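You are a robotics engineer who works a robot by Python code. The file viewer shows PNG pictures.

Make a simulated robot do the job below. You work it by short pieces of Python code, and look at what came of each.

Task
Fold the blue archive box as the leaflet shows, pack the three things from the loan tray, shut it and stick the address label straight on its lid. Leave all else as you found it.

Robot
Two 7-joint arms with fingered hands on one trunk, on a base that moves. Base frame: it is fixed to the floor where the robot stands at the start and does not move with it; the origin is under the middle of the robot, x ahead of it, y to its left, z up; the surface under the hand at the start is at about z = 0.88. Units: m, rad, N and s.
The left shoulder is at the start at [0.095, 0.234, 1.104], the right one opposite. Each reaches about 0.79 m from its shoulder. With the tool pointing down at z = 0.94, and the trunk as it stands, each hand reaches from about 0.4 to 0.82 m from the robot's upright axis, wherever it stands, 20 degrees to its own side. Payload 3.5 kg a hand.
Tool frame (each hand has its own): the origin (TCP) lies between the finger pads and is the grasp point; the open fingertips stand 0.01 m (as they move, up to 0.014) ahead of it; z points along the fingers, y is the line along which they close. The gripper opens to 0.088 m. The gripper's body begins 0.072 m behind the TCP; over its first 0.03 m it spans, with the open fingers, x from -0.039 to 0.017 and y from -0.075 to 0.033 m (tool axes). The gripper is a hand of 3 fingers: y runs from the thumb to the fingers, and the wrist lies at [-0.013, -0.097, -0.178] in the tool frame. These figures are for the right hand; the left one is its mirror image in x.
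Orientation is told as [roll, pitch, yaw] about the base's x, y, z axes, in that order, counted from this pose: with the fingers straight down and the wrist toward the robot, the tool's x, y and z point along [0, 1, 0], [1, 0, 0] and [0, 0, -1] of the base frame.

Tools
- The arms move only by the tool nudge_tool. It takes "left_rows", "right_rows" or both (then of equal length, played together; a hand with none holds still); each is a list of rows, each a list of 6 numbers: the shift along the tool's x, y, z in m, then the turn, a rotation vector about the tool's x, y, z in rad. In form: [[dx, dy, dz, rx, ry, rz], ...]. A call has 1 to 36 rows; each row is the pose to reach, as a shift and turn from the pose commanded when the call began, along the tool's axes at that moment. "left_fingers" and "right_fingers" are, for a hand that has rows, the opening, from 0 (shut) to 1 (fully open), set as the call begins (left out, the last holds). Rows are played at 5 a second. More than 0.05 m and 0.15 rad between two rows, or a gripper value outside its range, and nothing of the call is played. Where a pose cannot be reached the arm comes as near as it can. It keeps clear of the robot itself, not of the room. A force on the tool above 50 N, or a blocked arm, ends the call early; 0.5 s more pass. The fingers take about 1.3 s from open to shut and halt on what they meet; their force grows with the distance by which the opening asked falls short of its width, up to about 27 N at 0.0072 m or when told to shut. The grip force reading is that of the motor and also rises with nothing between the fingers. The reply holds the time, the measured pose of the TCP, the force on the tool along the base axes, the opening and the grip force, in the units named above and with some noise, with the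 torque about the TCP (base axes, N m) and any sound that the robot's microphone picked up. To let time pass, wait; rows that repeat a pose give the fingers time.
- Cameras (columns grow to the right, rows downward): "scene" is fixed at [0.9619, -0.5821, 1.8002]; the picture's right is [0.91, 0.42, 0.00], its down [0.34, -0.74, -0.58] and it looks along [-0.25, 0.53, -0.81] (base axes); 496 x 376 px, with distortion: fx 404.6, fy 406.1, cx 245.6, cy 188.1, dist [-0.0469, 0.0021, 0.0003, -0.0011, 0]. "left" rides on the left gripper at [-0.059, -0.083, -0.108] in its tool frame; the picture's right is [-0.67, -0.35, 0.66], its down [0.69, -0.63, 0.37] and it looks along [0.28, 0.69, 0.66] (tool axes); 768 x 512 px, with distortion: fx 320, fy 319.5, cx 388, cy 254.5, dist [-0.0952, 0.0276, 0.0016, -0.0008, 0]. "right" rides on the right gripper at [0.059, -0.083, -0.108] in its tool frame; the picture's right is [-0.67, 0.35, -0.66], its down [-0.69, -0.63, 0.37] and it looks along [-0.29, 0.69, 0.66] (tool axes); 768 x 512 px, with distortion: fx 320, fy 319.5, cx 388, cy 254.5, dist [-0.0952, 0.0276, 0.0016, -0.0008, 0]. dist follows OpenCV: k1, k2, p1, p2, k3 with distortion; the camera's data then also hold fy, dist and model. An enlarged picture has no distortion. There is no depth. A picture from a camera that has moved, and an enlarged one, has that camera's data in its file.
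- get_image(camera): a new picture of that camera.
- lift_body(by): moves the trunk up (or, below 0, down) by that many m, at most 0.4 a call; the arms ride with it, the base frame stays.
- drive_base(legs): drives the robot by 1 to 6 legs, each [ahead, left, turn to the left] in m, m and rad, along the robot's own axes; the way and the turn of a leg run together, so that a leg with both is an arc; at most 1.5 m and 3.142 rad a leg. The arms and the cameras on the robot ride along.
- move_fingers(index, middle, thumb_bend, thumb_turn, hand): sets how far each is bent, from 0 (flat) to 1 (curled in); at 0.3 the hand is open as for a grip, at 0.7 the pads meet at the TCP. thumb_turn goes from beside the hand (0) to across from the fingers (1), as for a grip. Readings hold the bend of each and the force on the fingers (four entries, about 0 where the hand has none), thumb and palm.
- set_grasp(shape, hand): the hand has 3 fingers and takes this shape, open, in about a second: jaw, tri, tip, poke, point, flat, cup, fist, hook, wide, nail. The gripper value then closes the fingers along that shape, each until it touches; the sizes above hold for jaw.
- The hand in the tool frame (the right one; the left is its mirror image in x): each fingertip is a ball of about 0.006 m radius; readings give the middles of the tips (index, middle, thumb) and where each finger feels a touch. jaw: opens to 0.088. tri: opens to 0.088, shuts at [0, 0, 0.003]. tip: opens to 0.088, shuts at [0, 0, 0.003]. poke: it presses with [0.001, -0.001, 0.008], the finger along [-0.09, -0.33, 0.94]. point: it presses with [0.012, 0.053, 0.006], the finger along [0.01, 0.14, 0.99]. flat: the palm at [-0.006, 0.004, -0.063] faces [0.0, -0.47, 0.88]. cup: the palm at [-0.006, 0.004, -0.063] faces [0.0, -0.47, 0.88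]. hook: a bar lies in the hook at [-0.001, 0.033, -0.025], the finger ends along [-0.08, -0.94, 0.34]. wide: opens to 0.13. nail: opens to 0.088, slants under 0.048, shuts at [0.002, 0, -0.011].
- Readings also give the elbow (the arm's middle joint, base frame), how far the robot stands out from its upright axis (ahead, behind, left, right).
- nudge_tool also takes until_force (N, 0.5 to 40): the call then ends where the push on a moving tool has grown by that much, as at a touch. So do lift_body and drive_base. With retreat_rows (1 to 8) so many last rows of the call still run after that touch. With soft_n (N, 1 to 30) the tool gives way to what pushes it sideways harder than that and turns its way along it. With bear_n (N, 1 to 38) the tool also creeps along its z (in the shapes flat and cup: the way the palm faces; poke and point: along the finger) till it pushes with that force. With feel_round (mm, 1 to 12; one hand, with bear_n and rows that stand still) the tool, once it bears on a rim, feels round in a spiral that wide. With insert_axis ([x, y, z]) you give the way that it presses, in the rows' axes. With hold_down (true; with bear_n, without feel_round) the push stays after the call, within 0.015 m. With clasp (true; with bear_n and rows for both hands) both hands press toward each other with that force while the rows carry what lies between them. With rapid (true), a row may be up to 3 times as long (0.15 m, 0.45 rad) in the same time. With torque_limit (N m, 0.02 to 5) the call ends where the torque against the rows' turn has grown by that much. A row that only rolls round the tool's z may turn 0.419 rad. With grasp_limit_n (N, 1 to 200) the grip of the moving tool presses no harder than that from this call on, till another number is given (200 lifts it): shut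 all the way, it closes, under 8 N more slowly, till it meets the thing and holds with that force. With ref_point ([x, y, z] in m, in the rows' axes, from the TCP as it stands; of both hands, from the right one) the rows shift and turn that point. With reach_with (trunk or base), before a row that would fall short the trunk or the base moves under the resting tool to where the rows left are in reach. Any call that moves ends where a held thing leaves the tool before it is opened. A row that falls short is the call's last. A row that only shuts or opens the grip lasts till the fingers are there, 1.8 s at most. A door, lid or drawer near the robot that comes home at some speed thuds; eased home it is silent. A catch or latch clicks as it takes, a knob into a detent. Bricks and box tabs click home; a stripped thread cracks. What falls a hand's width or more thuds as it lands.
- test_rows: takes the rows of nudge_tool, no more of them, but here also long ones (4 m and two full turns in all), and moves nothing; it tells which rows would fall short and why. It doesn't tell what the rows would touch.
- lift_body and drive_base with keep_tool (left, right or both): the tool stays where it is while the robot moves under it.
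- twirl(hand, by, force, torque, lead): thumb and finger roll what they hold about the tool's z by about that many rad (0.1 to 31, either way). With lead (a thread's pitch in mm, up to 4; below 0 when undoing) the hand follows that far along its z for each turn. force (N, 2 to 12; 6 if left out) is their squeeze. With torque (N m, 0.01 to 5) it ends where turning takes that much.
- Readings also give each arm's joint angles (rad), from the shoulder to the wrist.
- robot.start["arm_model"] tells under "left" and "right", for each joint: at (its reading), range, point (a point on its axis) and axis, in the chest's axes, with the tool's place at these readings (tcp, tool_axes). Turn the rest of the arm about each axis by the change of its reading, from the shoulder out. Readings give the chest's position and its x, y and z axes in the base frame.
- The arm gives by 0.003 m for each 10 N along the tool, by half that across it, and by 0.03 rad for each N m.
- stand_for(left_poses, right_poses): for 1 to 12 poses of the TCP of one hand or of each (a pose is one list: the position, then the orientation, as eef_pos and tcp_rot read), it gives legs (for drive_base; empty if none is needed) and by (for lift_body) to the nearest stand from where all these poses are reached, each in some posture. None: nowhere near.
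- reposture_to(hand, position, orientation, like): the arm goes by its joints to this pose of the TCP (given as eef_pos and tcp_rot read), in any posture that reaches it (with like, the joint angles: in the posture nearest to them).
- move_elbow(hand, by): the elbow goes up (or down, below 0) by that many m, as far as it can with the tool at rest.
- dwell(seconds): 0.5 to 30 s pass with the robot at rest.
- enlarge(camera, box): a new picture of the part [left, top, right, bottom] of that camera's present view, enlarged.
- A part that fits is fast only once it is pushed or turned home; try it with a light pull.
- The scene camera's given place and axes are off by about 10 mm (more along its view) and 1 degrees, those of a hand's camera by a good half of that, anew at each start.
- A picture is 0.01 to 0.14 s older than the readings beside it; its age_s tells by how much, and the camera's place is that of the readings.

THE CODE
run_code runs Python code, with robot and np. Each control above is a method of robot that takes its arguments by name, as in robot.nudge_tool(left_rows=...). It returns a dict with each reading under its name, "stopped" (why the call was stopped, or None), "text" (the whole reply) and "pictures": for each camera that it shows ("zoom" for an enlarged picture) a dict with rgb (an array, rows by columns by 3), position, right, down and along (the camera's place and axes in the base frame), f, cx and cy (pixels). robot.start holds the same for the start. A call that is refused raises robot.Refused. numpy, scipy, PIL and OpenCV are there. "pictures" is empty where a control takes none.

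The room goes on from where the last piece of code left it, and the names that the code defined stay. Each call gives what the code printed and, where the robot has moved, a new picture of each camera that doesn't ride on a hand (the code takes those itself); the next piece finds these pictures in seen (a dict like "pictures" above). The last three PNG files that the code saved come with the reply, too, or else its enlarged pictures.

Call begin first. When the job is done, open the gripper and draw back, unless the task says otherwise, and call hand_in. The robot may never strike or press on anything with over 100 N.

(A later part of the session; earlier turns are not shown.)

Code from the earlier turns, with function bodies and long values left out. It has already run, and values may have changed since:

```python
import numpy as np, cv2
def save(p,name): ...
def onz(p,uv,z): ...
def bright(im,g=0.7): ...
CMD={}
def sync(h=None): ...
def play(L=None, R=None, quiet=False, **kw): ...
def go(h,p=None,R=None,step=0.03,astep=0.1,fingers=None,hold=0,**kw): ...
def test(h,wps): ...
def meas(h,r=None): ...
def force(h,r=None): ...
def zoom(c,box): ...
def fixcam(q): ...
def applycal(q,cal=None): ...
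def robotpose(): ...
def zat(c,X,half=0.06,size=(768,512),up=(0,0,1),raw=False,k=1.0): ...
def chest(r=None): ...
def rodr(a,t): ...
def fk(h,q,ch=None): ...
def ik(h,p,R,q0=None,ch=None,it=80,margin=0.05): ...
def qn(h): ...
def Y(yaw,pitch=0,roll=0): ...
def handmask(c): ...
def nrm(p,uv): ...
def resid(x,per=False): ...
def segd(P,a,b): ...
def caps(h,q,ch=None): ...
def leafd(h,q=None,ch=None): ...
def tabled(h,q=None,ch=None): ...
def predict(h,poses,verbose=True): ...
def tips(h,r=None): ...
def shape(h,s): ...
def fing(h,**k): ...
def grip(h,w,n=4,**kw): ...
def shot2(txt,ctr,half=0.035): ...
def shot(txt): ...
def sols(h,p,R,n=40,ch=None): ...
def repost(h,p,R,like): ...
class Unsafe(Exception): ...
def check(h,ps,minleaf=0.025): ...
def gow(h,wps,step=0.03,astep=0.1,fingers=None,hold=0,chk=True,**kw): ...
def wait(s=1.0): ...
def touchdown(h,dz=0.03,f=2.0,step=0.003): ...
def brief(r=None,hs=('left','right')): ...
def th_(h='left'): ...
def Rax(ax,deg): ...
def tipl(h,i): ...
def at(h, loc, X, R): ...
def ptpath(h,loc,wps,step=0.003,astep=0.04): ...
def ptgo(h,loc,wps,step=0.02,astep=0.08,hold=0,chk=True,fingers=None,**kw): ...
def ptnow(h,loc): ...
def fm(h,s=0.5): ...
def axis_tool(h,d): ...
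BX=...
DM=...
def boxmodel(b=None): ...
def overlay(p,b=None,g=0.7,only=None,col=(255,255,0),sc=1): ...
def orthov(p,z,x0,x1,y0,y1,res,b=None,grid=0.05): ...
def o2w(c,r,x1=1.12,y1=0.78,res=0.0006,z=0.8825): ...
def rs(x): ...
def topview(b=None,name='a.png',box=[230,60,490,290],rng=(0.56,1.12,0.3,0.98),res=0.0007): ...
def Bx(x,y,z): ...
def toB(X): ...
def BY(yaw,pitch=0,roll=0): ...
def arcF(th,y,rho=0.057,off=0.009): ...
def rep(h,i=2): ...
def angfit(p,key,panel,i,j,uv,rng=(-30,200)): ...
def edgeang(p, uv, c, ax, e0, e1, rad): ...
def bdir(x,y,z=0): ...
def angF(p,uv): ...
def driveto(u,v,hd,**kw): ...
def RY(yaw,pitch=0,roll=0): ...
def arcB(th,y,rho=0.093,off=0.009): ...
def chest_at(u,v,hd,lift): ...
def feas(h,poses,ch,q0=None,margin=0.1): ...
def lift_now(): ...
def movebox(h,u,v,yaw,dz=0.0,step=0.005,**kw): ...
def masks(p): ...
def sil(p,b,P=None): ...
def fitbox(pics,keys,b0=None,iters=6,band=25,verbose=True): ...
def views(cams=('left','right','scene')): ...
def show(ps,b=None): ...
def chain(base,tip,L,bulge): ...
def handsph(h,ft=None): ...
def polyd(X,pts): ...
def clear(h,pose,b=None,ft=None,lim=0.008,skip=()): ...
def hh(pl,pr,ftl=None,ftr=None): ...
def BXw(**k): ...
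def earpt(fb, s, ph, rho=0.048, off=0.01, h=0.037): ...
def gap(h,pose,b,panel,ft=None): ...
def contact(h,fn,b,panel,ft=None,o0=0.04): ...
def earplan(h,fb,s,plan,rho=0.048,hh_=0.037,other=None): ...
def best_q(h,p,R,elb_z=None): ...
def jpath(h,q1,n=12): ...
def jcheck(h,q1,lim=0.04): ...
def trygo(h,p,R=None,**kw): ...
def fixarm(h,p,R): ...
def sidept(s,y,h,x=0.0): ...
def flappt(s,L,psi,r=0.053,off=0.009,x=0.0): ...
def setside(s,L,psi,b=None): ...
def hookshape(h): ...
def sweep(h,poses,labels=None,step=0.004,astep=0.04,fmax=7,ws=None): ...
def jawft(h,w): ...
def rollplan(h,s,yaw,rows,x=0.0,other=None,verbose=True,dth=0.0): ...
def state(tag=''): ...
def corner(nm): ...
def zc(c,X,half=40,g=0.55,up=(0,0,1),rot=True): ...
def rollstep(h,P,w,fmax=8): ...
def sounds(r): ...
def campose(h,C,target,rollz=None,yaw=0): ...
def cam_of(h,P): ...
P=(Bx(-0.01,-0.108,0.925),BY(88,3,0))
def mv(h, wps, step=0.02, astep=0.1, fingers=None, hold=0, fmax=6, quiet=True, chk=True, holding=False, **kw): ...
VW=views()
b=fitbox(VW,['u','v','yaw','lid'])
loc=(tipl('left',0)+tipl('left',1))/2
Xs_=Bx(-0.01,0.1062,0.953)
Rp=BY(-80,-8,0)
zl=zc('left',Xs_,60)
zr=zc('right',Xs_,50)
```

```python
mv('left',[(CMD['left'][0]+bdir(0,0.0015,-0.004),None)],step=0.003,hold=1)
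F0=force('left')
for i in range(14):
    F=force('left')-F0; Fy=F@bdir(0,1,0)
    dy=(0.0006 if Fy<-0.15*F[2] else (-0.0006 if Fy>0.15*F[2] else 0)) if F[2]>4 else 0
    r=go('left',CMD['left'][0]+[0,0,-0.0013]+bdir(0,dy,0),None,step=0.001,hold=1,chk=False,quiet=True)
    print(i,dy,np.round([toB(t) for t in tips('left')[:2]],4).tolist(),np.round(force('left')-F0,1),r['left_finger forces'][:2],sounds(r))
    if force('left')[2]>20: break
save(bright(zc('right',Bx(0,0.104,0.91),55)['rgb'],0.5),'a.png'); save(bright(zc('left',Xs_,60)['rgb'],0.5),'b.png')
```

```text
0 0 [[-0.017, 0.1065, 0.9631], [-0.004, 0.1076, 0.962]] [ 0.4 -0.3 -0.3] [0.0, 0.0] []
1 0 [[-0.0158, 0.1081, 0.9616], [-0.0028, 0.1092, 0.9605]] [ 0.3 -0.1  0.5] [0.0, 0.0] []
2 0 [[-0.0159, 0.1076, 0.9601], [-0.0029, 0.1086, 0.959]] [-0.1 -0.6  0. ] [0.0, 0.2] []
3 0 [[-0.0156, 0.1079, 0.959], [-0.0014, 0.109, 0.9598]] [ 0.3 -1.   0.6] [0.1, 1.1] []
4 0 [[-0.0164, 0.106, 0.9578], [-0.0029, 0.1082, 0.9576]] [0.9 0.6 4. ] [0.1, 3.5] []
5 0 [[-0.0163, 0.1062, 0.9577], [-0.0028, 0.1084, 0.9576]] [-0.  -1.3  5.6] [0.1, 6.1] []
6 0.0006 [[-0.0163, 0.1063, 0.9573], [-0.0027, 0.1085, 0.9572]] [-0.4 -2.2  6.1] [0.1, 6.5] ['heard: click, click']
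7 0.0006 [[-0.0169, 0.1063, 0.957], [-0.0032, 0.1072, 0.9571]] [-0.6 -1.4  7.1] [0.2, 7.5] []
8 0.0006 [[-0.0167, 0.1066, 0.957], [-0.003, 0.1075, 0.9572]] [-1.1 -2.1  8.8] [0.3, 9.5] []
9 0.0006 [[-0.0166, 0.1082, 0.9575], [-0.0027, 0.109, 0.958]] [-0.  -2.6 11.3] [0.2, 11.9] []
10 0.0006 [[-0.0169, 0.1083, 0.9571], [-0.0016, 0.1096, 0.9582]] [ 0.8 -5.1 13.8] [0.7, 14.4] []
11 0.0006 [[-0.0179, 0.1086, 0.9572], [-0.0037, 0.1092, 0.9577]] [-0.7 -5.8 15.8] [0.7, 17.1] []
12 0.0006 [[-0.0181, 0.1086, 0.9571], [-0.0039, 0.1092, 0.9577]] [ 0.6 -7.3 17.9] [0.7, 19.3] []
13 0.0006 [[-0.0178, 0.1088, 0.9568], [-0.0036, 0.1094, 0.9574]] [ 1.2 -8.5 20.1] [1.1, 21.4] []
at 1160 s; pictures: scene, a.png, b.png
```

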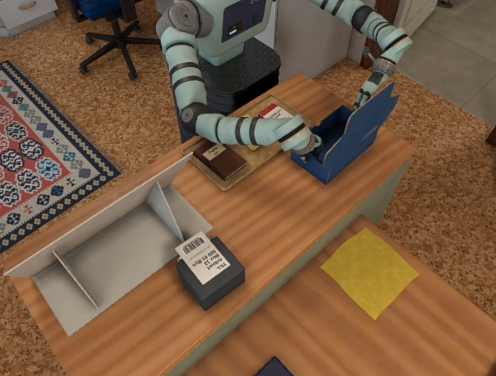

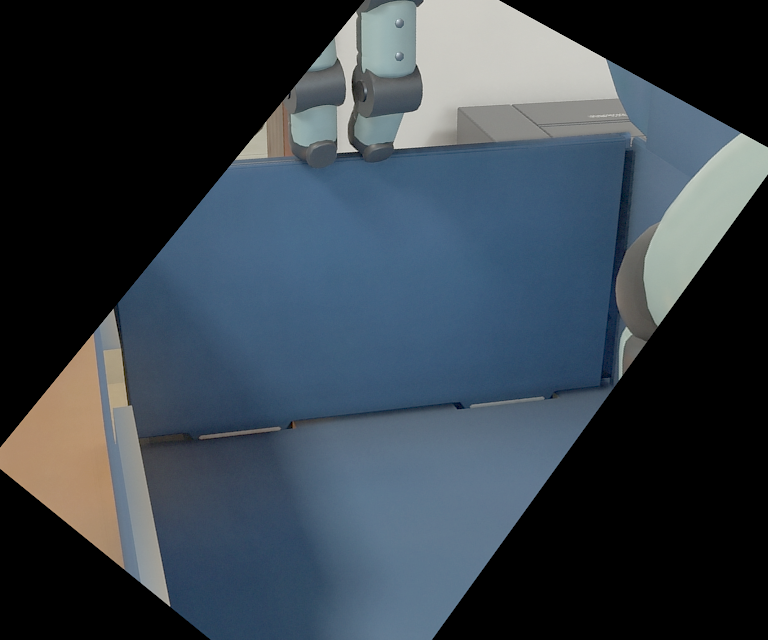

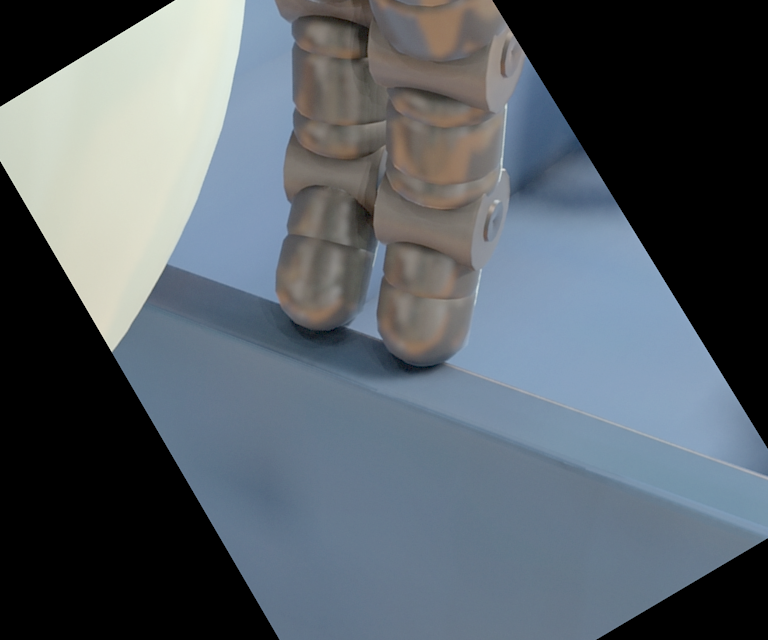

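```python
r=go('left',CMD['left'][0]+[0,0,0.014]+bdir(0,-0.004,0),None,step=0.002,hold=2,chk=False); print(sounds(r))
sync('left'); t=np.mean([toB(t) for t in tips('left')[:2]],0); print(t)
mv('left',[(CMD['left'][0]+bdir(0,0.1078-t[1],0.961-t[2]),None)],step=0.002,hold=1)
zl=zc('left',Xs_,40); save(bright(zl['rgb'],0.5),'c.png')
F0=force('left')
for i in range(12):
    r=go('left',CMD['left'][0]+[0,0,-0.0013],None,step=0.001,hold=1,chk=False,quiet=True)
    print(i,np.round([toB(t) for t in tips('left')[:2]],4).tolist(),np.round(force('left')-F0,1),r['left_finger forces'][:2],sounds(r))
    if force('left')[2]>20: break
save(bright(zc('right',Bx(0,0.104,0.91),55)['rgb'],0.5),'a.png'); save(bright(zc('left',Xs_,40)['rgb'],0.5),'b.png')
```

```text
l p [0.6796 0.6977 0.9571] rpy [ -0.1  -7.8 -77.7] F [-0.6 -0.2 -0.5] w 0.0488 ff [0.0, 0.0, 0.0, 0.0] 
[]
[-0.00965  0.11495  0.9588 ]
0 [[-0.0166, 0.1019, 0.9596], [-0.0021, 0.1045, 0.9591]] [ 1.5 -0.2  1.3] [0.1, 0.0] []
1 [[-0.0168, 0.1015, 0.9591], [-0.0023, 0.1042, 0.9586]] [ 0.4 -1.   0.5] [0.1, 0.1] []
2 [[-0.0158, 0.1007, 0.9575], [-0.0014, 0.1033, 0.957]] [2.2 0.2 1. ] [0.0, 0.1] []
3 [[-0.0177, 0.1013, 0.9571], [-0.0032, 0.1039, 0.9566]] [ 1.2  0.3 -0.5] [0.1, 0.0] []
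4 [[-0.017, 0.1012, 0.955], [-0.002, 0.1025, 0.9552]] [ 1.2 -0.1  0.3] [0.0, 0.0] []
5 [[-0.0171, 0.1026, 0.9526], [-0.0021, 0.1038, 0.9528]] [ 1.  -0.9  1.3] [0.0, 0.5] []
6 [[-0.0167, 0.1027, 0.9522], [-0.0018, 0.1033, 0.9526]] [ 1.7 -0.8  0.2] [0.0, 0.8] []
7 [[-0.0169, 0.1006, 0.951], [-0.0009, 0.1026, 0.9512]] [ 1.1 -0.9  1.3] [0.0, 1.2] []
8 [[-0.018, 0.1, 0.9512], [-0.0038, 0.1009, 0.9515]] [ 0.2 -1.5  1.2] [0.0, 1.8] []
9 [[-0.0167, 0.1022, 0.9496], [-0.0024, 0.1031, 0.9499]] [ 1.7 -1.8  1.9] [0.0, 1.5] []
10 [[-0.0168, 0.1015, 0.9479], [-0.0025, 0.1024, 0.9482]] [ 1.1 -3.   1.8] [0.2, 2.3] []
11 [[-0.0162, 0.1012, 0.9452], [-0.002, 0.1021, 0.9455]] [ 0.5 -2.1  1.8] [0.1, 2.8] []
at 1172 s; pictures: scene, c.png, a.png, b.png
```

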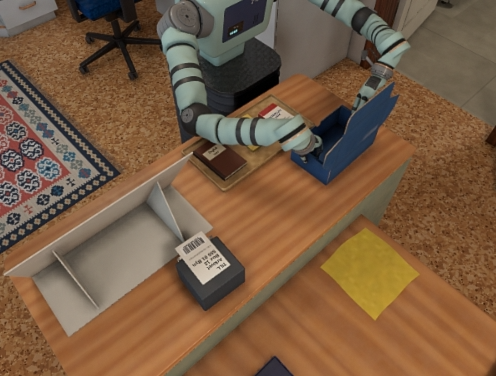

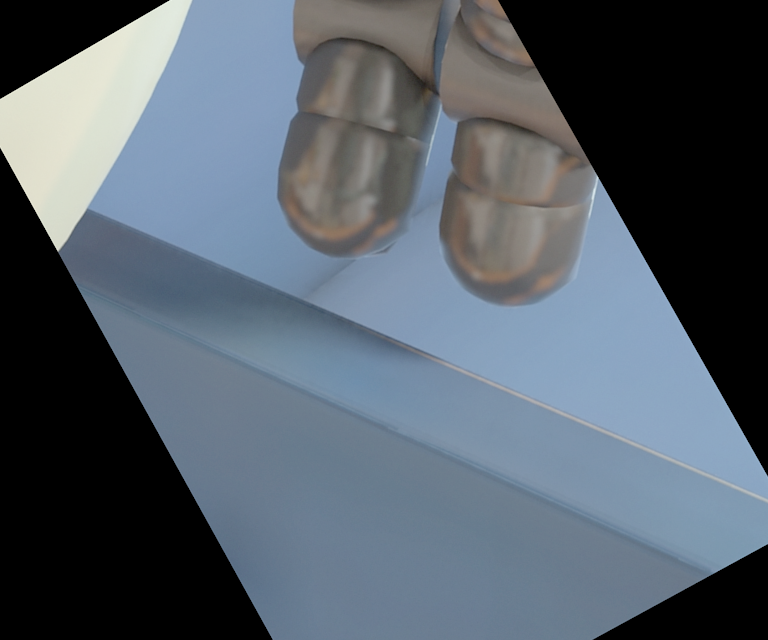

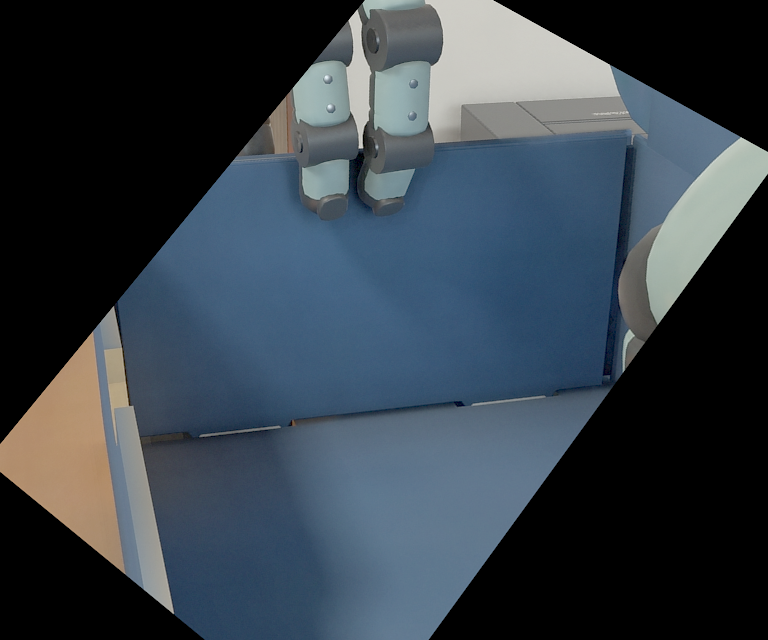

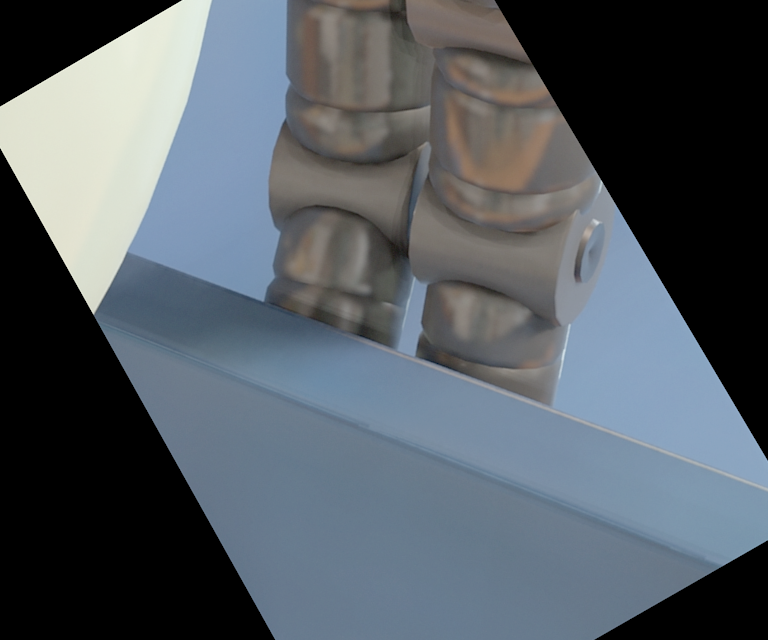

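```python
mv('left',[(CMD['left'][0]+[0,0,0.024]+bdir(0,-0.001,0),None)],step=0.004,hold=2)
for k in range(2):
    t=np.mean([toB(t) for t in tips('left')[:2]],0); print(t)
    mv('left',[(CMD['left'][0]+bdir(0,0.1115-t[1],0.963-t[2]),None)],step=0.003,hold=3)
zl=zc('left',Xs_,40); save(bright(zl['rgb'],0.5),'c.png')
F0=force('left')
for i in range(14):
    r=go('left',CMD['left'][0]+[0,0,-0.0013],None,step=0.001,hold=1,chk=False,quiet=True)
    print(i,np.round([toB(t) for t in tips('left')[:2]],4).tolist(),np.round(force('left')-F0,1),r['left_finger forces'][:2],sounds(r))
    if force('left')[2]>21: break
save(bright(zc('right',Bx(0,0.104,0.91),55)['rgb'],0.5),'a.png'); save(bright(zc('left',Xs_,40)['rgb'],0.5),'b.png')
```

```text
[-0.00925  0.09955  0.9691 ]
  l p [0.6774 0.6977 0.9613] rpy [ -0.2  -7.6 -78. ] F [  0.3 -13.1  -4.4] w 0.0538 ff [2.8, 10.8, 0.0, 0.0]  touch [[0.6789, 0.6689, 0.9625], [0.6936, 0.6693, 0.9623], None]
  r p [0.6925 0.4487 0.9287] rpy [-0.2  0.8 87.3] F [ 0.3 13.1  2.7] w 0.004 ff [12.9, 8.7, 7.9, 0.0]  touch [[0.6883, 0.4593, 0.9228], [0.7028, 0.4604, 0.9211], [0.6917, 0.4497, 0.9284]]
Traceback (most recent call last):
  File "code163", line 4, in <module>
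    mv('left',[(CMD['left'][0]+bdir(0,0.1115-t[1],0.963-t[2]),None)],step=0.003,hold=3)
    ~~^^^^^^^^^^^^^^^^^^^^^^^^^^^^^^^^^^^^^^^^^^^^^^^^^^^^^^^^^^^^^^^^^^^^^^^^^^^^^^^^^
  File "code159", line 13, in mv
    if np.linalg.norm(force(h))>fmax: brief(); raise Unsafe('force')
                                               ^^^^^^^^^^^^^^^^^^^^^
Unsafe: force
at 1176 s; pictures: scene
```

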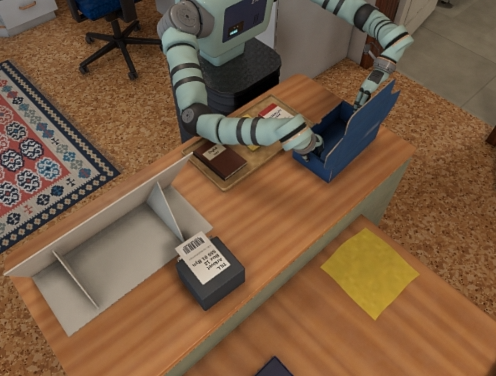

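```python
sync('left'); p=CMD['left'][0]
r=gow('left',[(p+bdir(0,-0.005,-0.006),None),(p+bdir(0,-0.009,-0.016),None),(p+bdir(0,-0.02,-0.016),None)],step=0.002,hold=2,chk=False); print(sounds(r))
sync('left'); mv('left',[(CMD['left'][0]+[0,0,0.035],None)],step=0.006,hold=1)
sync('right'); r=grip('right',0.3,n=6); print(sounds(r))
VW=views(); b=fitbox(VW,['u','v','yaw','lid']); show(VW,b)
```

```text
l p [0.6789 0.6806 0.9466] rpy [ -0.2  -7.8 -77.8] F [ 0.7 -0.1  0.3] w 0.0518 ff [0.0, 0.0, 0.0, 0.0] 
[]
  r p [0.693  0.444  0.9271] rpy [-0.1  1.3 87. ] F [-0.2  1.2 -1. ] w 0.0256 ff [0.1, 0.0, 0.0, 0.1] 
[]
{'u': 0.7016, 'v': 0.5585, 'yaw': 2.0, 'lid': 0.5}
at 1184 s; pictures: scene, a.png, b.png, c.png
```

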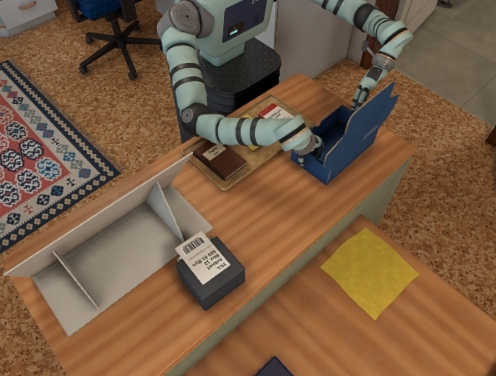

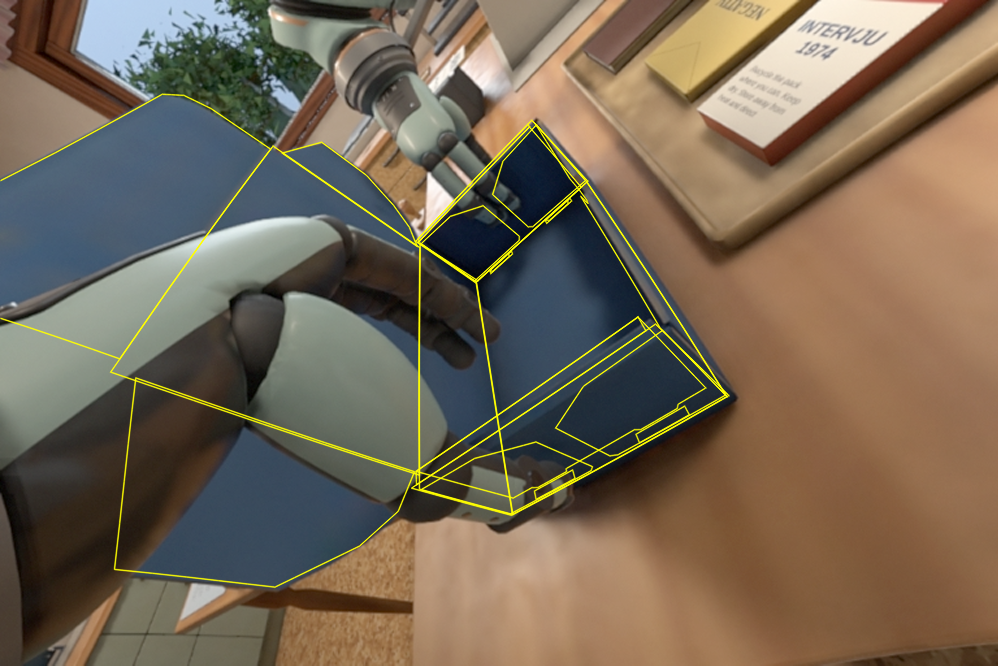

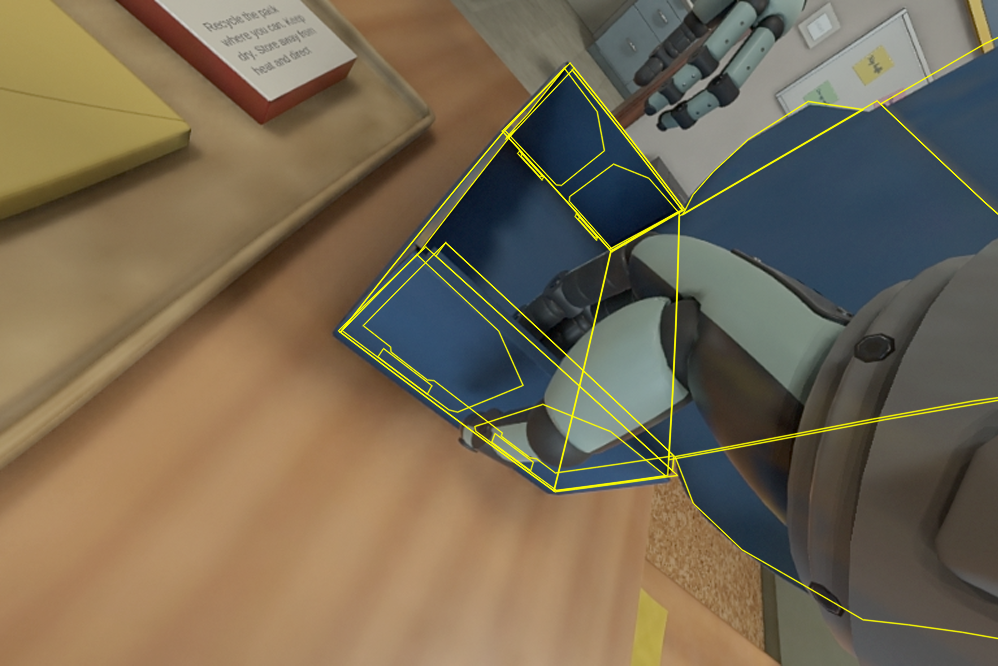

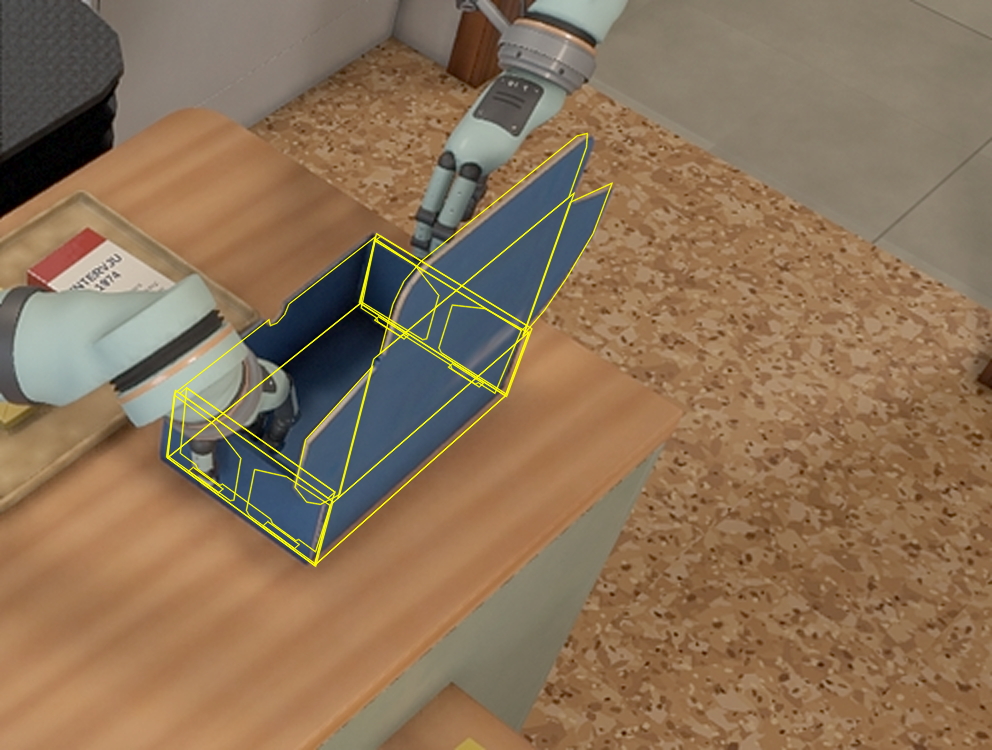

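```python
BX.update(u=b['u'],v=b['v'],yaw=b['yaw'],lid=b['lid'])
zl=zc('left',Bx(-0.05,0.11,0.952),45); save(bright(zl['rgb'],0.5),'a.png')
zr=zc('right',Bx(-0.02,0.108,0.918),52); save(bright(zr['rgb'],0.5),'b.png')
print(toB(zl['position']),zl['f'])
```

```text
[-0.0886  0.2051  1.0683] 1771.2
at 1184 s; pictures: a.png, b.png
```

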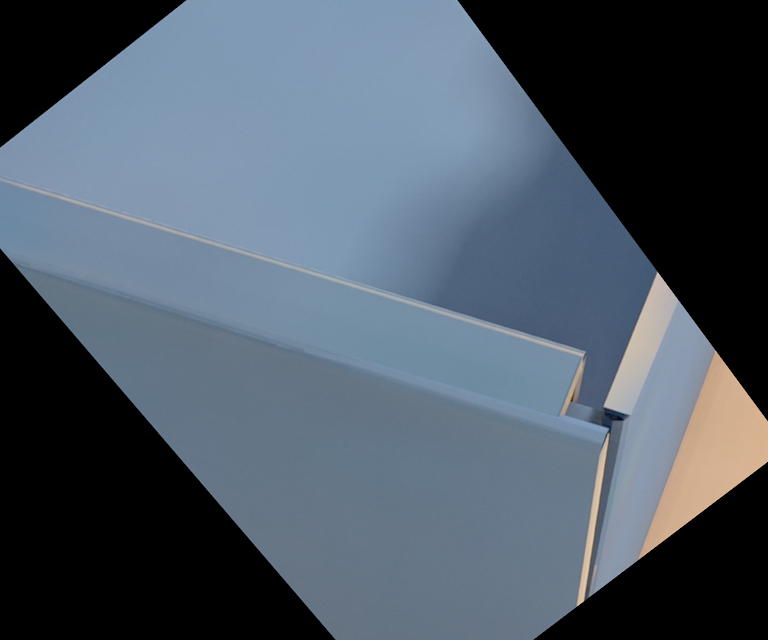

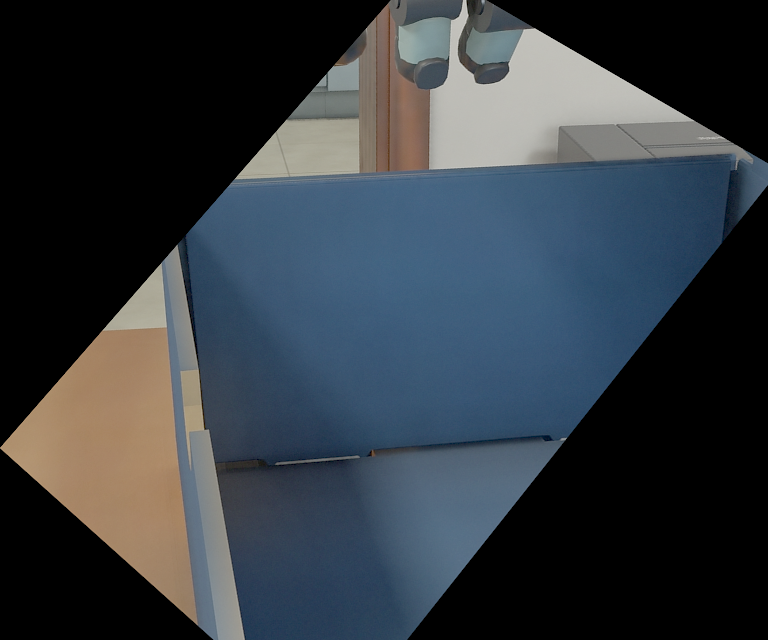

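```python
for uv in ((585,353),(10,180),(605,430),(20,262)):
    print([toB(onz(zl,uv,z)[0]) for z in (0.951,0.9525)])
yin=toB(onz(zl,(10,180),0.9518)[0])[1]; print(yin)
def aimtips(h,y,z,x=None,n=2):
    for k in range(n):
        t=np.mean([toB(t) for t in tips(h)[:2]],0)
        mv(h,[(CMD[h][0]+bdir(0 if x is None else x-t[0],y-t[1],z-t[2]),None)],step=0.004,hold=3)
    print('tips at',np.round([toB(t) for t in tips(h)[:2]],4).tolist())
aimtips('left',yin+0.0025,0.972,n=1); aimtips('left',yin+0.0025,0.9625)
F0=force('left')
for i in range(14):
    r=go('left',CMD['left'][0]+[0,0,-0.0013],None,step=0.001,hold=1,chk=False,quiet=True)
    t=[toB(t) for t in tips('left')[:2]]
    print(i,np.round(t,4).tolist(),np.round(force('left')-F0,1),r['left_finger forces'][:2],sounds(r))
    if force('left')[2]>20 or t[1][2]<0.9535: break
save(bright(zc('right',Bx(-0.02,0.108,0.918),52)['rgb'],0.5),'a.png'); save(bright(zc('left',Bx(-0.01,0.11,0.952),40)['rgb'],0.5),'b.png')
```

```text
[array([-0.0673,  0.1062,  0.951 ]), array([-0.0676,  0.1074,  0.9525])]
[array([-0.0101,  0.1061,  0.951 ]), array([-0.0111,  0.1074,  0.9525])]
[array([-0.0714,  0.1136,  0.951 ]), array([-0.0717,  0.1148,  0.9525])]
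[array([-0.0163,  0.1151,  0.951 ]), array([-0.0173,  0.1162,  0.9525])]
0.1068
tips at [[-0.0147, 0.1064, 0.9735], [-0.0016, 0.1109, 0.9734]]
tips at [[-0.0155, 0.107, 0.9624], [-0.0024, 0.1115, 0.9623]]
0 [[-0.0167, 0.1076, 0.9597], [-0.0036, 0.1122, 0.9596]] [-0.6  0.6  0.8] [0.1, 0.1] []
1 [[-0.015, 0.1072, 0.9591], [-0.0019, 0.1117, 0.959]] [-0.9 -0.2  0.5] [0.0, 0.0] []
2 [[-0.0162, 0.1084, 0.9589], [-0.0031, 0.1129, 0.9588]] [-0.9  1.2  1.6] [0.0, 1.3] []
3 [[-0.0148, 0.1078, 0.9577], [-0.0021, 0.1102, 0.9576]] [0.3 1.5 4.9] [0.1, 4.3] []
4 [[-0.015, 0.1078, 0.9579], [-0.0025, 0.1094, 0.958]] [0.8 1.6 5.5] [0.1, 5.8] []
5 [[-0.0152, 0.1073, 0.9577], [-0.0027, 0.1096, 0.9584]] [-0.3  1.5 10.1] [0.0, 9.5] []
6 [[-0.0163, 0.1084, 0.9582], [-0.0038, 0.1107, 0.9589]] [-0.8  1.5 11.4] [0.1, 11.8] []
7 [[-0.0166, 0.1088, 0.9585], [-0.0029, 0.1113, 0.9588]] [-0.6  1.5 15.4] [0.0, 15.0] []
8 [[-0.0151, 0.109, 0.9588], [-0.0016, 0.1109, 0.9588]] [ 0.9  1.3 15.3] [0.0, 14.3] []
9 [[-0.0149, 0.109, 0.9586], [-0.0014, 0.1109, 0.9585]] [ 1.   2.8 17.2] [0.1, 16.8] []
10 [[-0.015, 0.1074, 0.9579], [-0.0014, 0.1093, 0.9578]] [ 0.7  2.5 22.3] [0.2, 21.1] []
at 1196 s; pictures: scene, a.png, b.png
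```

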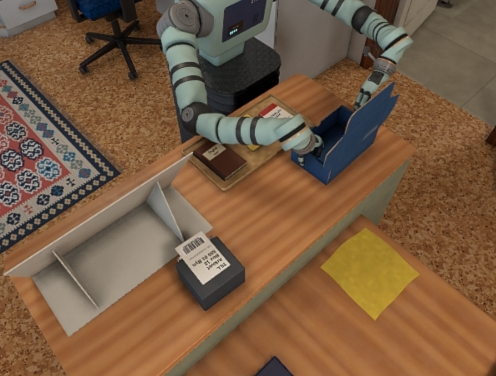

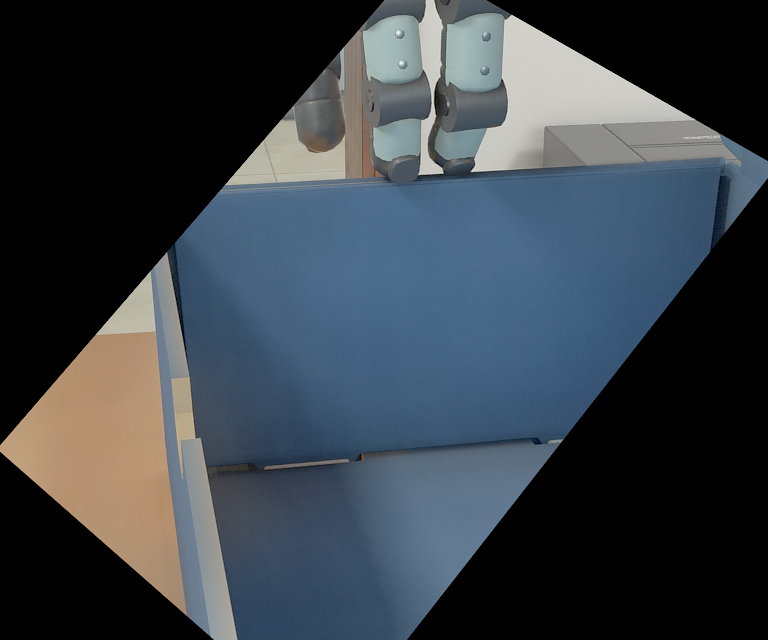

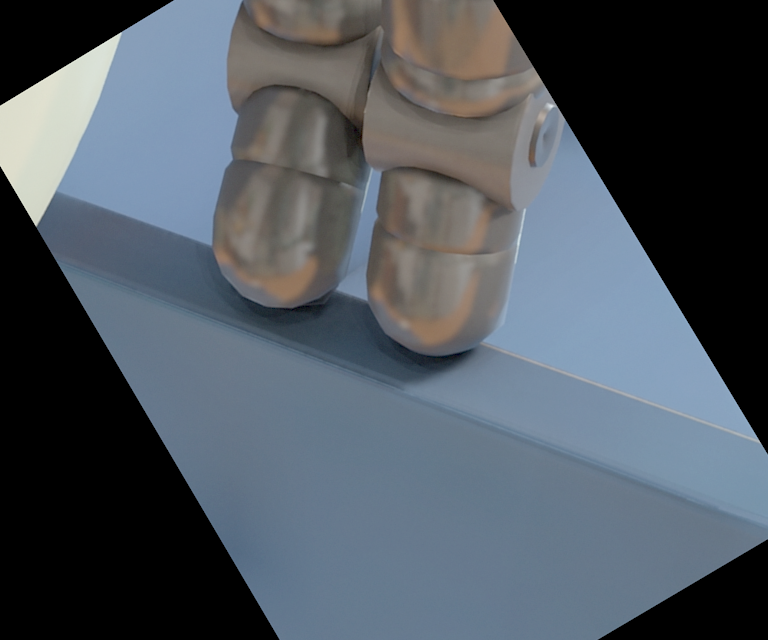

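```python
mv('left',[(CMD['left'][0]+[0,0,0.016],None)],step=0.003,hold=2)
def aimtip(h,i,y,z,n=2):
    for k in range(n):
        t=toB(tips(h)[i])
        mv(h,[(CMD[h][0]+bdir(0,y-t[1],z-t[2]),None)],step=0.004,hold=3)
    print('tips at',np.round([toB(t) for t in tips(h)[:2]],4).tolist())
mv('left',[(None,BY(-88,-8,0))],hold=1)
aimtip('left',1,0.1088,0.9625)
F0=force('left')
for i in range(18):
    r=go('left',CMD['left'][0]+[0,0,-0.0013],None,step=0.001,hold=1,chk=False,quiet=True)
    t=[toB(t) for t in tips('left')[:2]]
    print(i,np.round(t,4).tolist(),np.round(force('left')-F0,1),r['left_finger forces'][:2],sounds(r))
    if force('left')[2]>26 or t[1][2]<0.9535: break
save(bright(zc('right',Bx(-0.02,0.108,0.918),52)['rgb'],0.5),'a.png'); save(bright(zc('left',Bx(-0.01,0.11,0.952),40)['rgb'],0.5),'b.png')
```

```text
tips at [[-0.0214, 0.1069, 0.9637], [-0.0084, 0.1079, 0.9626]]
0 [[-0.0214, 0.1073, 0.9614], [-0.0083, 0.1082, 0.9603]] [-0.6  0.3  0.9] [0.0, 0.0] []
1 [[-0.0213, 0.1073, 0.9615], [-0.0082, 0.1083, 0.9604]] [-0.  -0.4 -0.2] [0.0, 0.0] []
2 [[-0.0208, 0.1085, 0.9603], [-0.0077, 0.1095, 0.9591]] [ 1.3 -0.3  1.2] [0.1, 1.5] []
3 [[-0.0204, 0.1107, 0.9594], [-0.0076, 0.1101, 0.9586]] [-0.1 -0.   2. ] [0.0, 2.6] []
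4 [[-0.0209, 0.1085, 0.9601], [-0.0084, 0.1091, 0.9588]] [1.3 0.3 6.5] [0.0, 5.6] []
5 [[-0.0214, 0.1064, 0.9582], [-0.0086, 0.1065, 0.9575]] [-0.7  0.5  6.5] [0.1, 6.5] []
6 [[-0.0215, 0.1066, 0.9584], [-0.0087, 0.1067, 0.9577]] [-0.8  0.6 10.7] [0.0, 10.3] []
7 [[-0.0203, 0.1076, 0.9589], [-0.0075, 0.1077, 0.9582]] [-0.   1.2 11. ] [0.0, 11.8] []
8 [[-0.0203, 0.1079, 0.9584], [-0.0075, 0.108, 0.9577]] [-0.6  0.3 13.1] [0.0, 12.8] []
9 [[-0.0201, 0.1064, 0.9579], [-0.0072, 0.1065, 0.9572]] [-0.3  0.5 15.1] [0.0, 15.4] []
10 [[-0.0201, 0.1065, 0.9579], [-0.0063, 0.1062, 0.9581]] [ 1.1  0.9 17.4] [0.0, 17.2] []
11 [[-0.0198, 0.1064, 0.9576], [-0.0071, 0.1057, 0.9577]] [ 1.4  0.5 19.3] [0.0, 19.5] []
12 [[-0.0208, 0.1053, 0.9573], [-0.0081, 0.1046, 0.9574]] [ 0.9  0.5 19.8] [0.1, 19.6] []
13 [[-0.0209, 0.1054, 0.9568], [-0.0082, 0.1048, 0.957]] [ 0.8  1.3 22.1] [0.1, 21.2] []
  !off left 0.0121 0.035
14 [[-0.021, 0.1049, 0.957], [-0.0083, 0.1055, 0.9569]] [ 1.9  1.1 25.9] [0.0, 25.9] []
15 [[-0.021, 0.105, 0.9571], [-0.0083, 0.1056, 0.957]] [ 2.4  0.7 28. ] [0.0, 28.7] []
at 1214 s; pictures: scene, a.png, b.png
```

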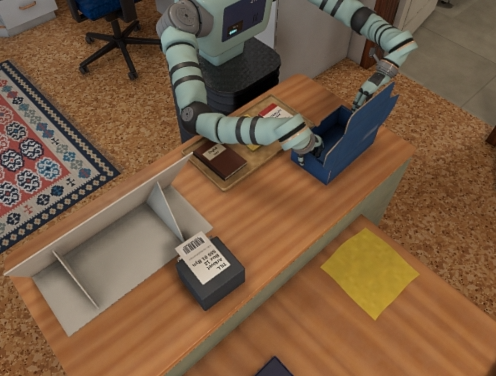

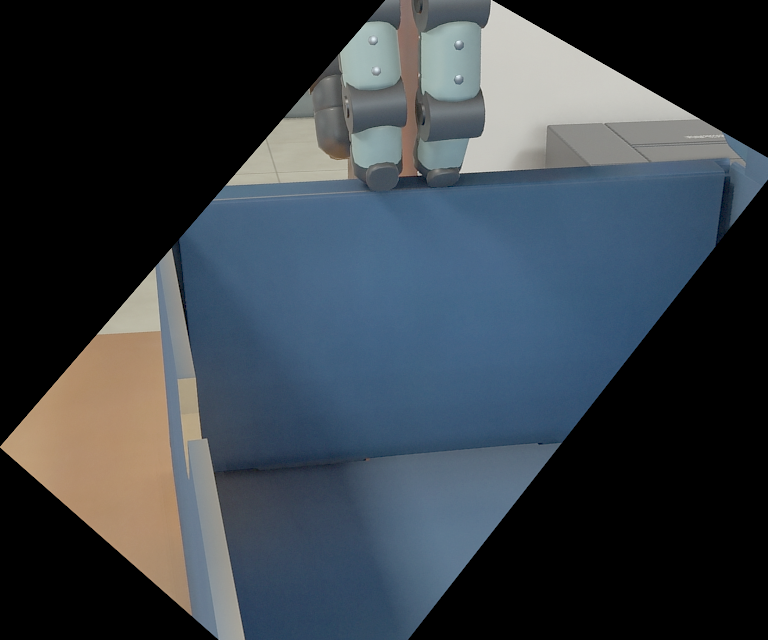

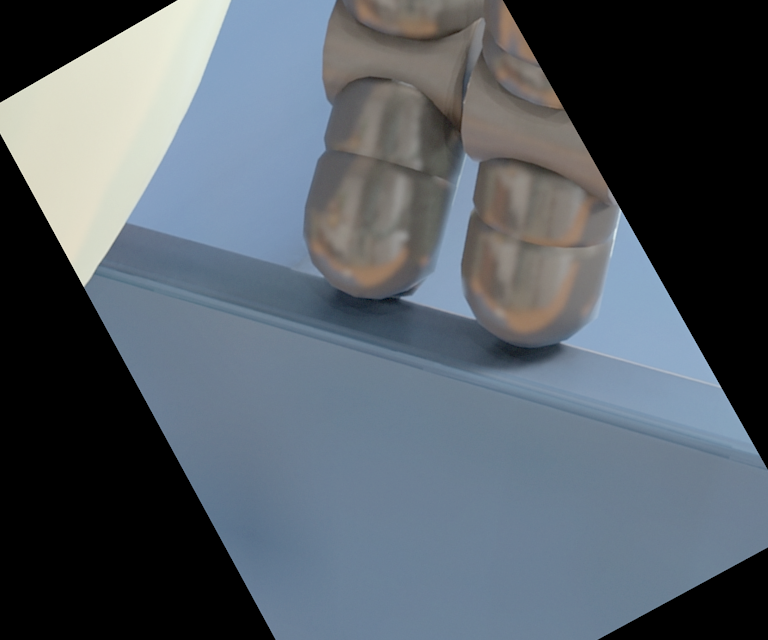

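```python
r=go('left',CMD['left'][0]+[0,0,0.025],None,step=0.002,hold=2,chk=False); print(sounds(r))
sync('left'); mv('left',[(CMD['left'][0]+[-0.01,0.0,0.03],None)],step=0.01)
save(bright(zc('right',Bx(-0.0,0.108,0.91),55)['rgb'],0.5),'a.png'); save(bright(zc('left',Bx(0.0,-0.104,0.91),55)['rgb'],0.5),'b.png')
```

```text
!off left 0.0131 0.034
  l p [0.6803 0.6972 0.9651] rpy [  0.1  -8.  -86.3] F [-0.5 -0.1  0. ] w 0.0521 ff [0.1, 0.0, 0.0, 0.0] 
[]
at 1218 s; pictures: scene, a.png, b.png
```

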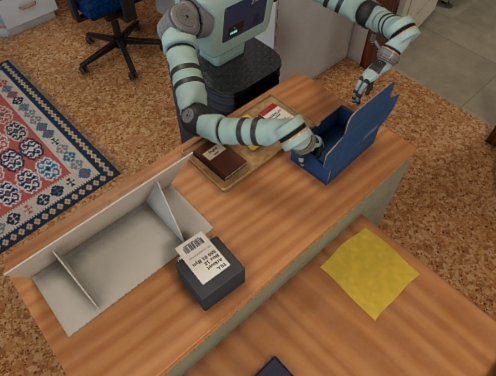

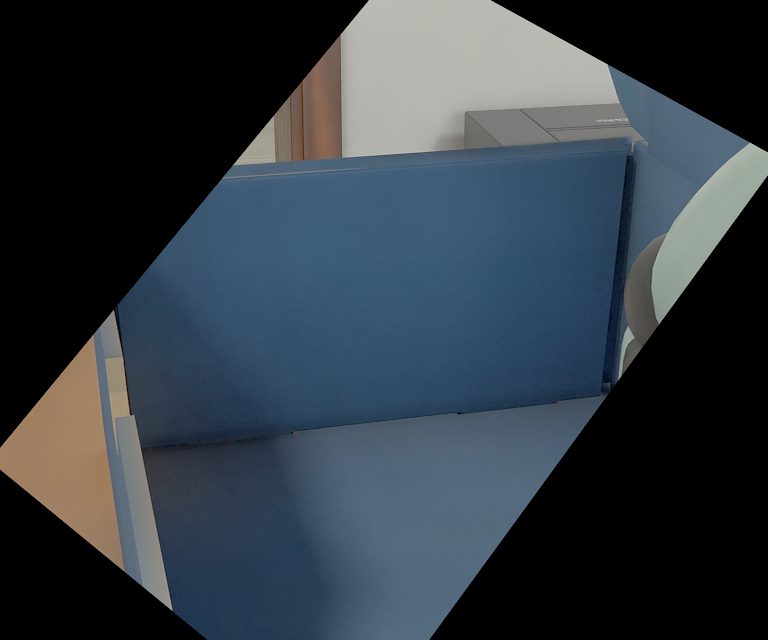

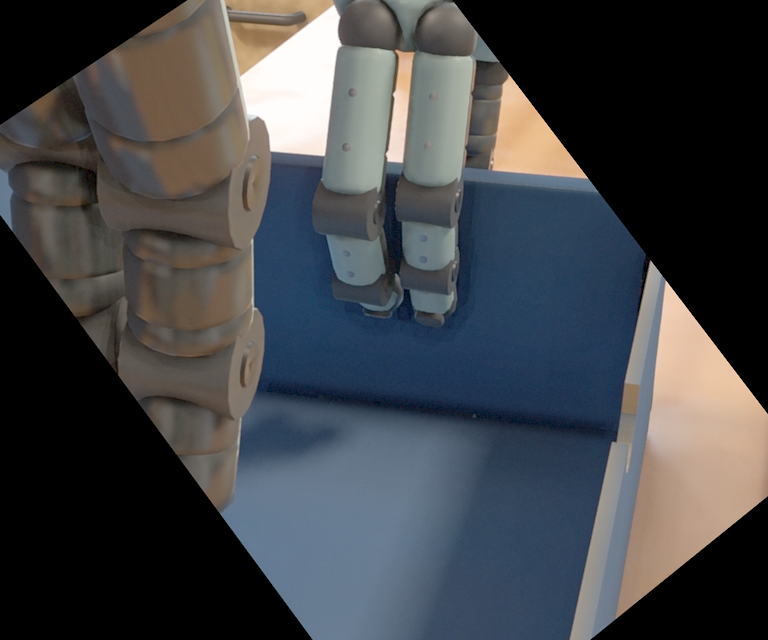

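```python
sync(); mv('right',[(CMD['right'][0]+[0,0,0.07],None),([0.62,0.36,1.08],Y(40,-5,0))],step=0.02)
mv('left',[([0.62,0.78,1.08],Y(-45,0,0))],step=0.02)
print(robotpose()); driveto(0.108,0.555,0); sync(); print(robotpose()); brief()
def dustb(s,thd,phi): return BXw(lid=phi,**{('dL' if s>0 else 'dR'):thd})
def dustpt(s,thd,phi,r=0.045,hgt=0.058,off=0.0075):
    b_=dustb(s,thd,phi); boxmodel(b_); T=boxmodel.T['dL' if s>0 else 'dR']
    k=DM['W']/2+DM['hB']; D_=DM['lidw']/2-0.001
    return (T@np.array([k+hgt,s*(D_+r),-0.003-off,1]))[:3]
def dustplan(h,s,rows,w=0.45,other=None,fto=None,verbose=True):
    ft=jawft(h,w); out=[]
    for thd,phi,yaw,pit,rl in rows:
        R=BY(-s*yaw,pit,-s*rl); P=at(h,ft[0],dustpt(s,thd,phi),R); out.append(P)
        if verbose: print((thd,phi,yaw,pit,rl),np.round(toB(P[0]),3),clear(h,P,dustb(s,thd,phi),ft,lim=0.006),'' if other is None else (hh(other,P,fto,ft) if h=='right' else hh(P,other,ft,fto)))
    return out
VW=views(); b=fitbox(VW,['u','v','yaw','lid']); BX.update(u=b['u'],v=b['v'],yaw=b['yaw'],lid=b['lid'])
PhL=(Bx(-0.012,0.035,0.893),BY(-60,0,0)); ftL=jawft('left',0.35)
print(clear('left',PhL,BXw(lid=26),ftL,lim=0.012,skip=('base',)))
rowsD=[(0,0,15,6,0),(12,10,15,4,0),(25,20,15,0,0),(40,23,15,-3,0),(60,15,15,-6,0),(80,6,15,-10,0),(100,-4,15,-14,3),(115,-10,15,-16,5),(128,-14,15,-16,8)]
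psD=dustplan('right',-1,rowsD,other=PhL,fto=ftL)
print(test('right',psD)[:200]); predict('right',psD)
```

```text
(np.float64(0.10781624186631135), np.float64(0.6372939651289858), np.float64(0.11301222600255151))
robot [ 0.107  0.56  -0.231] 
(np.float64(0.10724868958582878), np.float64(0.5599494250216911), np.float64(-0.23076245107594273))
  l p [0.621 0.697 1.082] rpy [  0.1  -0.1 -45.2] F [0.3 0.4 0.1] w 0.0521 ff [0.0, 0.0, 0.1, 0.1] 
  r p [0.6177 0.2774 1.0794] rpy [ 0.1 -4.7 39.6] F [-0.5 -0.5  0.9] w 0.0256 ff [0.0, 0.1, 0.0, 0.1] 
{'u': 0.7015, 'v': 0.5613, 'yaw': 2.3, 'lid': -0.7}
{'table': ('idx2', 4)}
(0, 0, 15, 6, 0) [ 0.055 -0.159  1.013] {'dR': ('idx2', 2)} (163, 'mid0', 'idx2')
(12, 10, 15, 4, 0) [ 0.035 -0.16   1.012] {'dR': ('idx2', 2)} (157, 'idx0', 'idx2')
(25, 20, 15, 0, 0) [ 0.015 -0.159  1.004] {'dR': ('idx2', 1)} (149, 'idx0', 'idx2')
(40, 23, 15, -3, 0) [ 0.002 -0.155  0.996] {'dR': ('idx2', 1)} (141, 'idx0', 'idx2')
(60, 15, 15, -6, 0) [-0.004 -0.146  0.997] {'dR': ('idx2', 1)} (132, 'idx0', 'idx2')
(80, 6, 15, -10, 0) [-0.004 -0.132  1.001] {'dR': ('idx1', 0)} (120, 'idx0', 'idx2')
(100, -4, 15, -14, 3) [ 0.002 -0.117  1.007] {'dR': ('idx1', -1)} (110, 'idx0', 'idx2')
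(115, -10, 15, -16, 5) [ 0.01  -0.105  1.01 ] {'dR': ('idx1', -1)} (102, 'idx0', 'idx2')
(128, -14, 15, -16, 8) [ 0.018 -0.095  1.011] {'dR': ('idx1', 0)} (97, 'idx0', 'idx2')
every row is in reach
right fingertips at the last pose, as now bent (base frame): [[0.866, 0.166, 1.014], [0.866, 0.152, 1.012], [0.828, 0.164, 1.005]]
  pred right leaf (0.054, 'fore') table (0.107, 'fore') err 0.0003 q [ 1.19  0.8  -0.66  1.79  1.21 -1.41  1.17]
at 1225 s; pictures: scene, 1748_zoom.png
```

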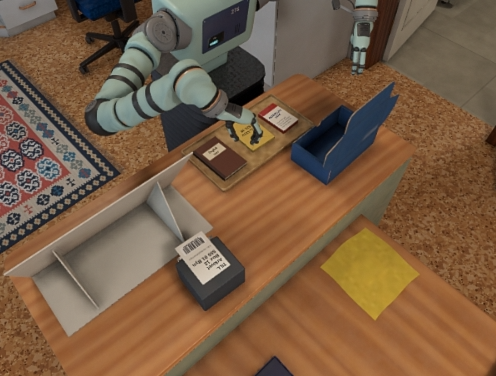

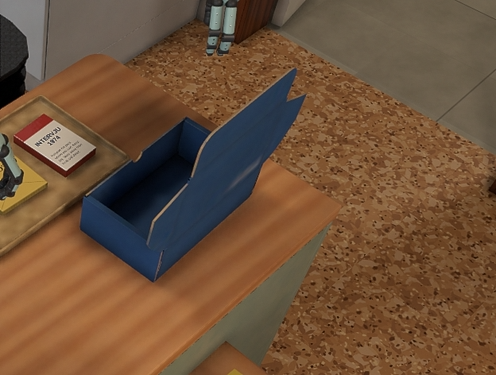

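```python
rowsD=[(0,0,15,6,0),(12,10,15,4,0),(25,20,12,0,0),(40,23,8,-3,0),(60,15,2,-6,0),(80,6,-5,-10,0),(100,-4,-12,-13,3),(115,-10,-18,-14,5),(128,-14,-22,-14,8)]
psD=dustplan('right',-1,rowsD,other=PhL,fto=ftL)
print(test('right',psD)[:25]); predict('right',psD)
def holder(h,P):
    mv(h,[(np.r_[P[0][:2],0.99]+[-0.02,0,0],P[1]),(P[0]+[0,0,0.03],P[1])],step=0.02,fingers=0.35)
    sync(h); mv(h,[(P[0]+[0,0,0.015],P[1])],step=0.005)
    touchdown(h,dz=0.025,f=4.0)
    return play(**{('L' if h=='left' else 'R'):[CMD[h]]*8},bear_n=15,hold_down=True)
holder('left',PhL)
pre=(psD[0][0]+bdir(0.008,0,0),psD[0][1])
mv('right',[(pre[0]+bdir(-0.02,-0.045,0.03),pre[1]),(pre[0]+bdir(0,-0.045,0.0),pre[1])],step=0.015,fingers=0.45)
sync('right'); mv('right',[pre],step=0.006,quiet=False)
VW=views(); show(VW)
```

```text
(0, 0, 15, 6, 0) [ 0.055 -0.159  1.013] {'dR': ('idx2', 2)} (163, 'mid0', 'idx2')
(12, 10, 15, 4, 0) [ 0.035 -0.16   1.012] {'dR': ('idx2', 2)} (157, 'idx0', 'idx2')
(25, 20, 12, 0, 0) [ 0.015 -0.158  1.004] {'dR': ('idx2', 1)} (149, 'idx0', 'idx2')
(40, 23, 8, -3, 0) [ 0.001 -0.152  0.996] {'dR': ('idx2', 1)} (141, 'idx0', 'idx2')
(60, 15, 2, -6, 0) [-0.006 -0.14   0.997] {'dR': ('idx2', 1)} (132, 'idx0', 'idx2')
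(80, 6, -5, -10, 0) [-0.007 -0.123  1.001] {'dR': ('idx2', 1)} (120, 'idx0', 'idx2')
(100, -4, -12, -13, 3) [-1.000e-03 -1.050e-01  1.008e+00] {'dR': ('idx2', 1)} (101, 'idx0', 'th2')
(115, -10, -18, -14, 5) [ 0.007 -0.09   1.011] {'dR': ('idx2', 2)} (84, 'idx0', 'th2')
(128, -14, -22, -14, 8) [ 0.015 -0.079  1.012] {'dR': ('idx2', 2)} (72, 'palm', 'th2')
every row is in reach
rig
  pred right leaf (0.057, 'fore') table (0.141, 'fore') err 0.0001 q [ 1.42  0.65 -0.92  1.74  1.24 -2.1   2.2 ]
  l p [0.6864 0.5939 0.8932] rpy [ -0.2   0.  -57.8] F [0.7 0.1 1.6] w 0.031 ff [1.2, 0.0, 1.0, 0.1]  touch [[0.6908, 0.5715, 0.8827], None, [0.67, 0.613, 0.8832]]
  STOPPED: stopped in row 8 (left hand): the force on the tool changed by as much as was asked; the commanded pose now li
  l p [0.6859 0.5938 0.8934] rpy [ -0.   -0.2 -57.6] F [-1.1  0.2 15.4] w 0.0281 ff [3.8, 0.9, 10.7, 0.0]  touch [[0.691, 0.5713, 0.8831], [0.7018, 0.5804, 0.8837], [0.6706, 0.6135, 0.8836]]
  r p [0.771  0.4048 1.011 ] rpy [ 0.1  6.  17.2] F [ 0.6 -0.1  0.1] w 0.038 ff [0.0, 0.1, 0.0, 0.0]
at 1241 s; pictures: scene, a.png, b.png, c.png
```

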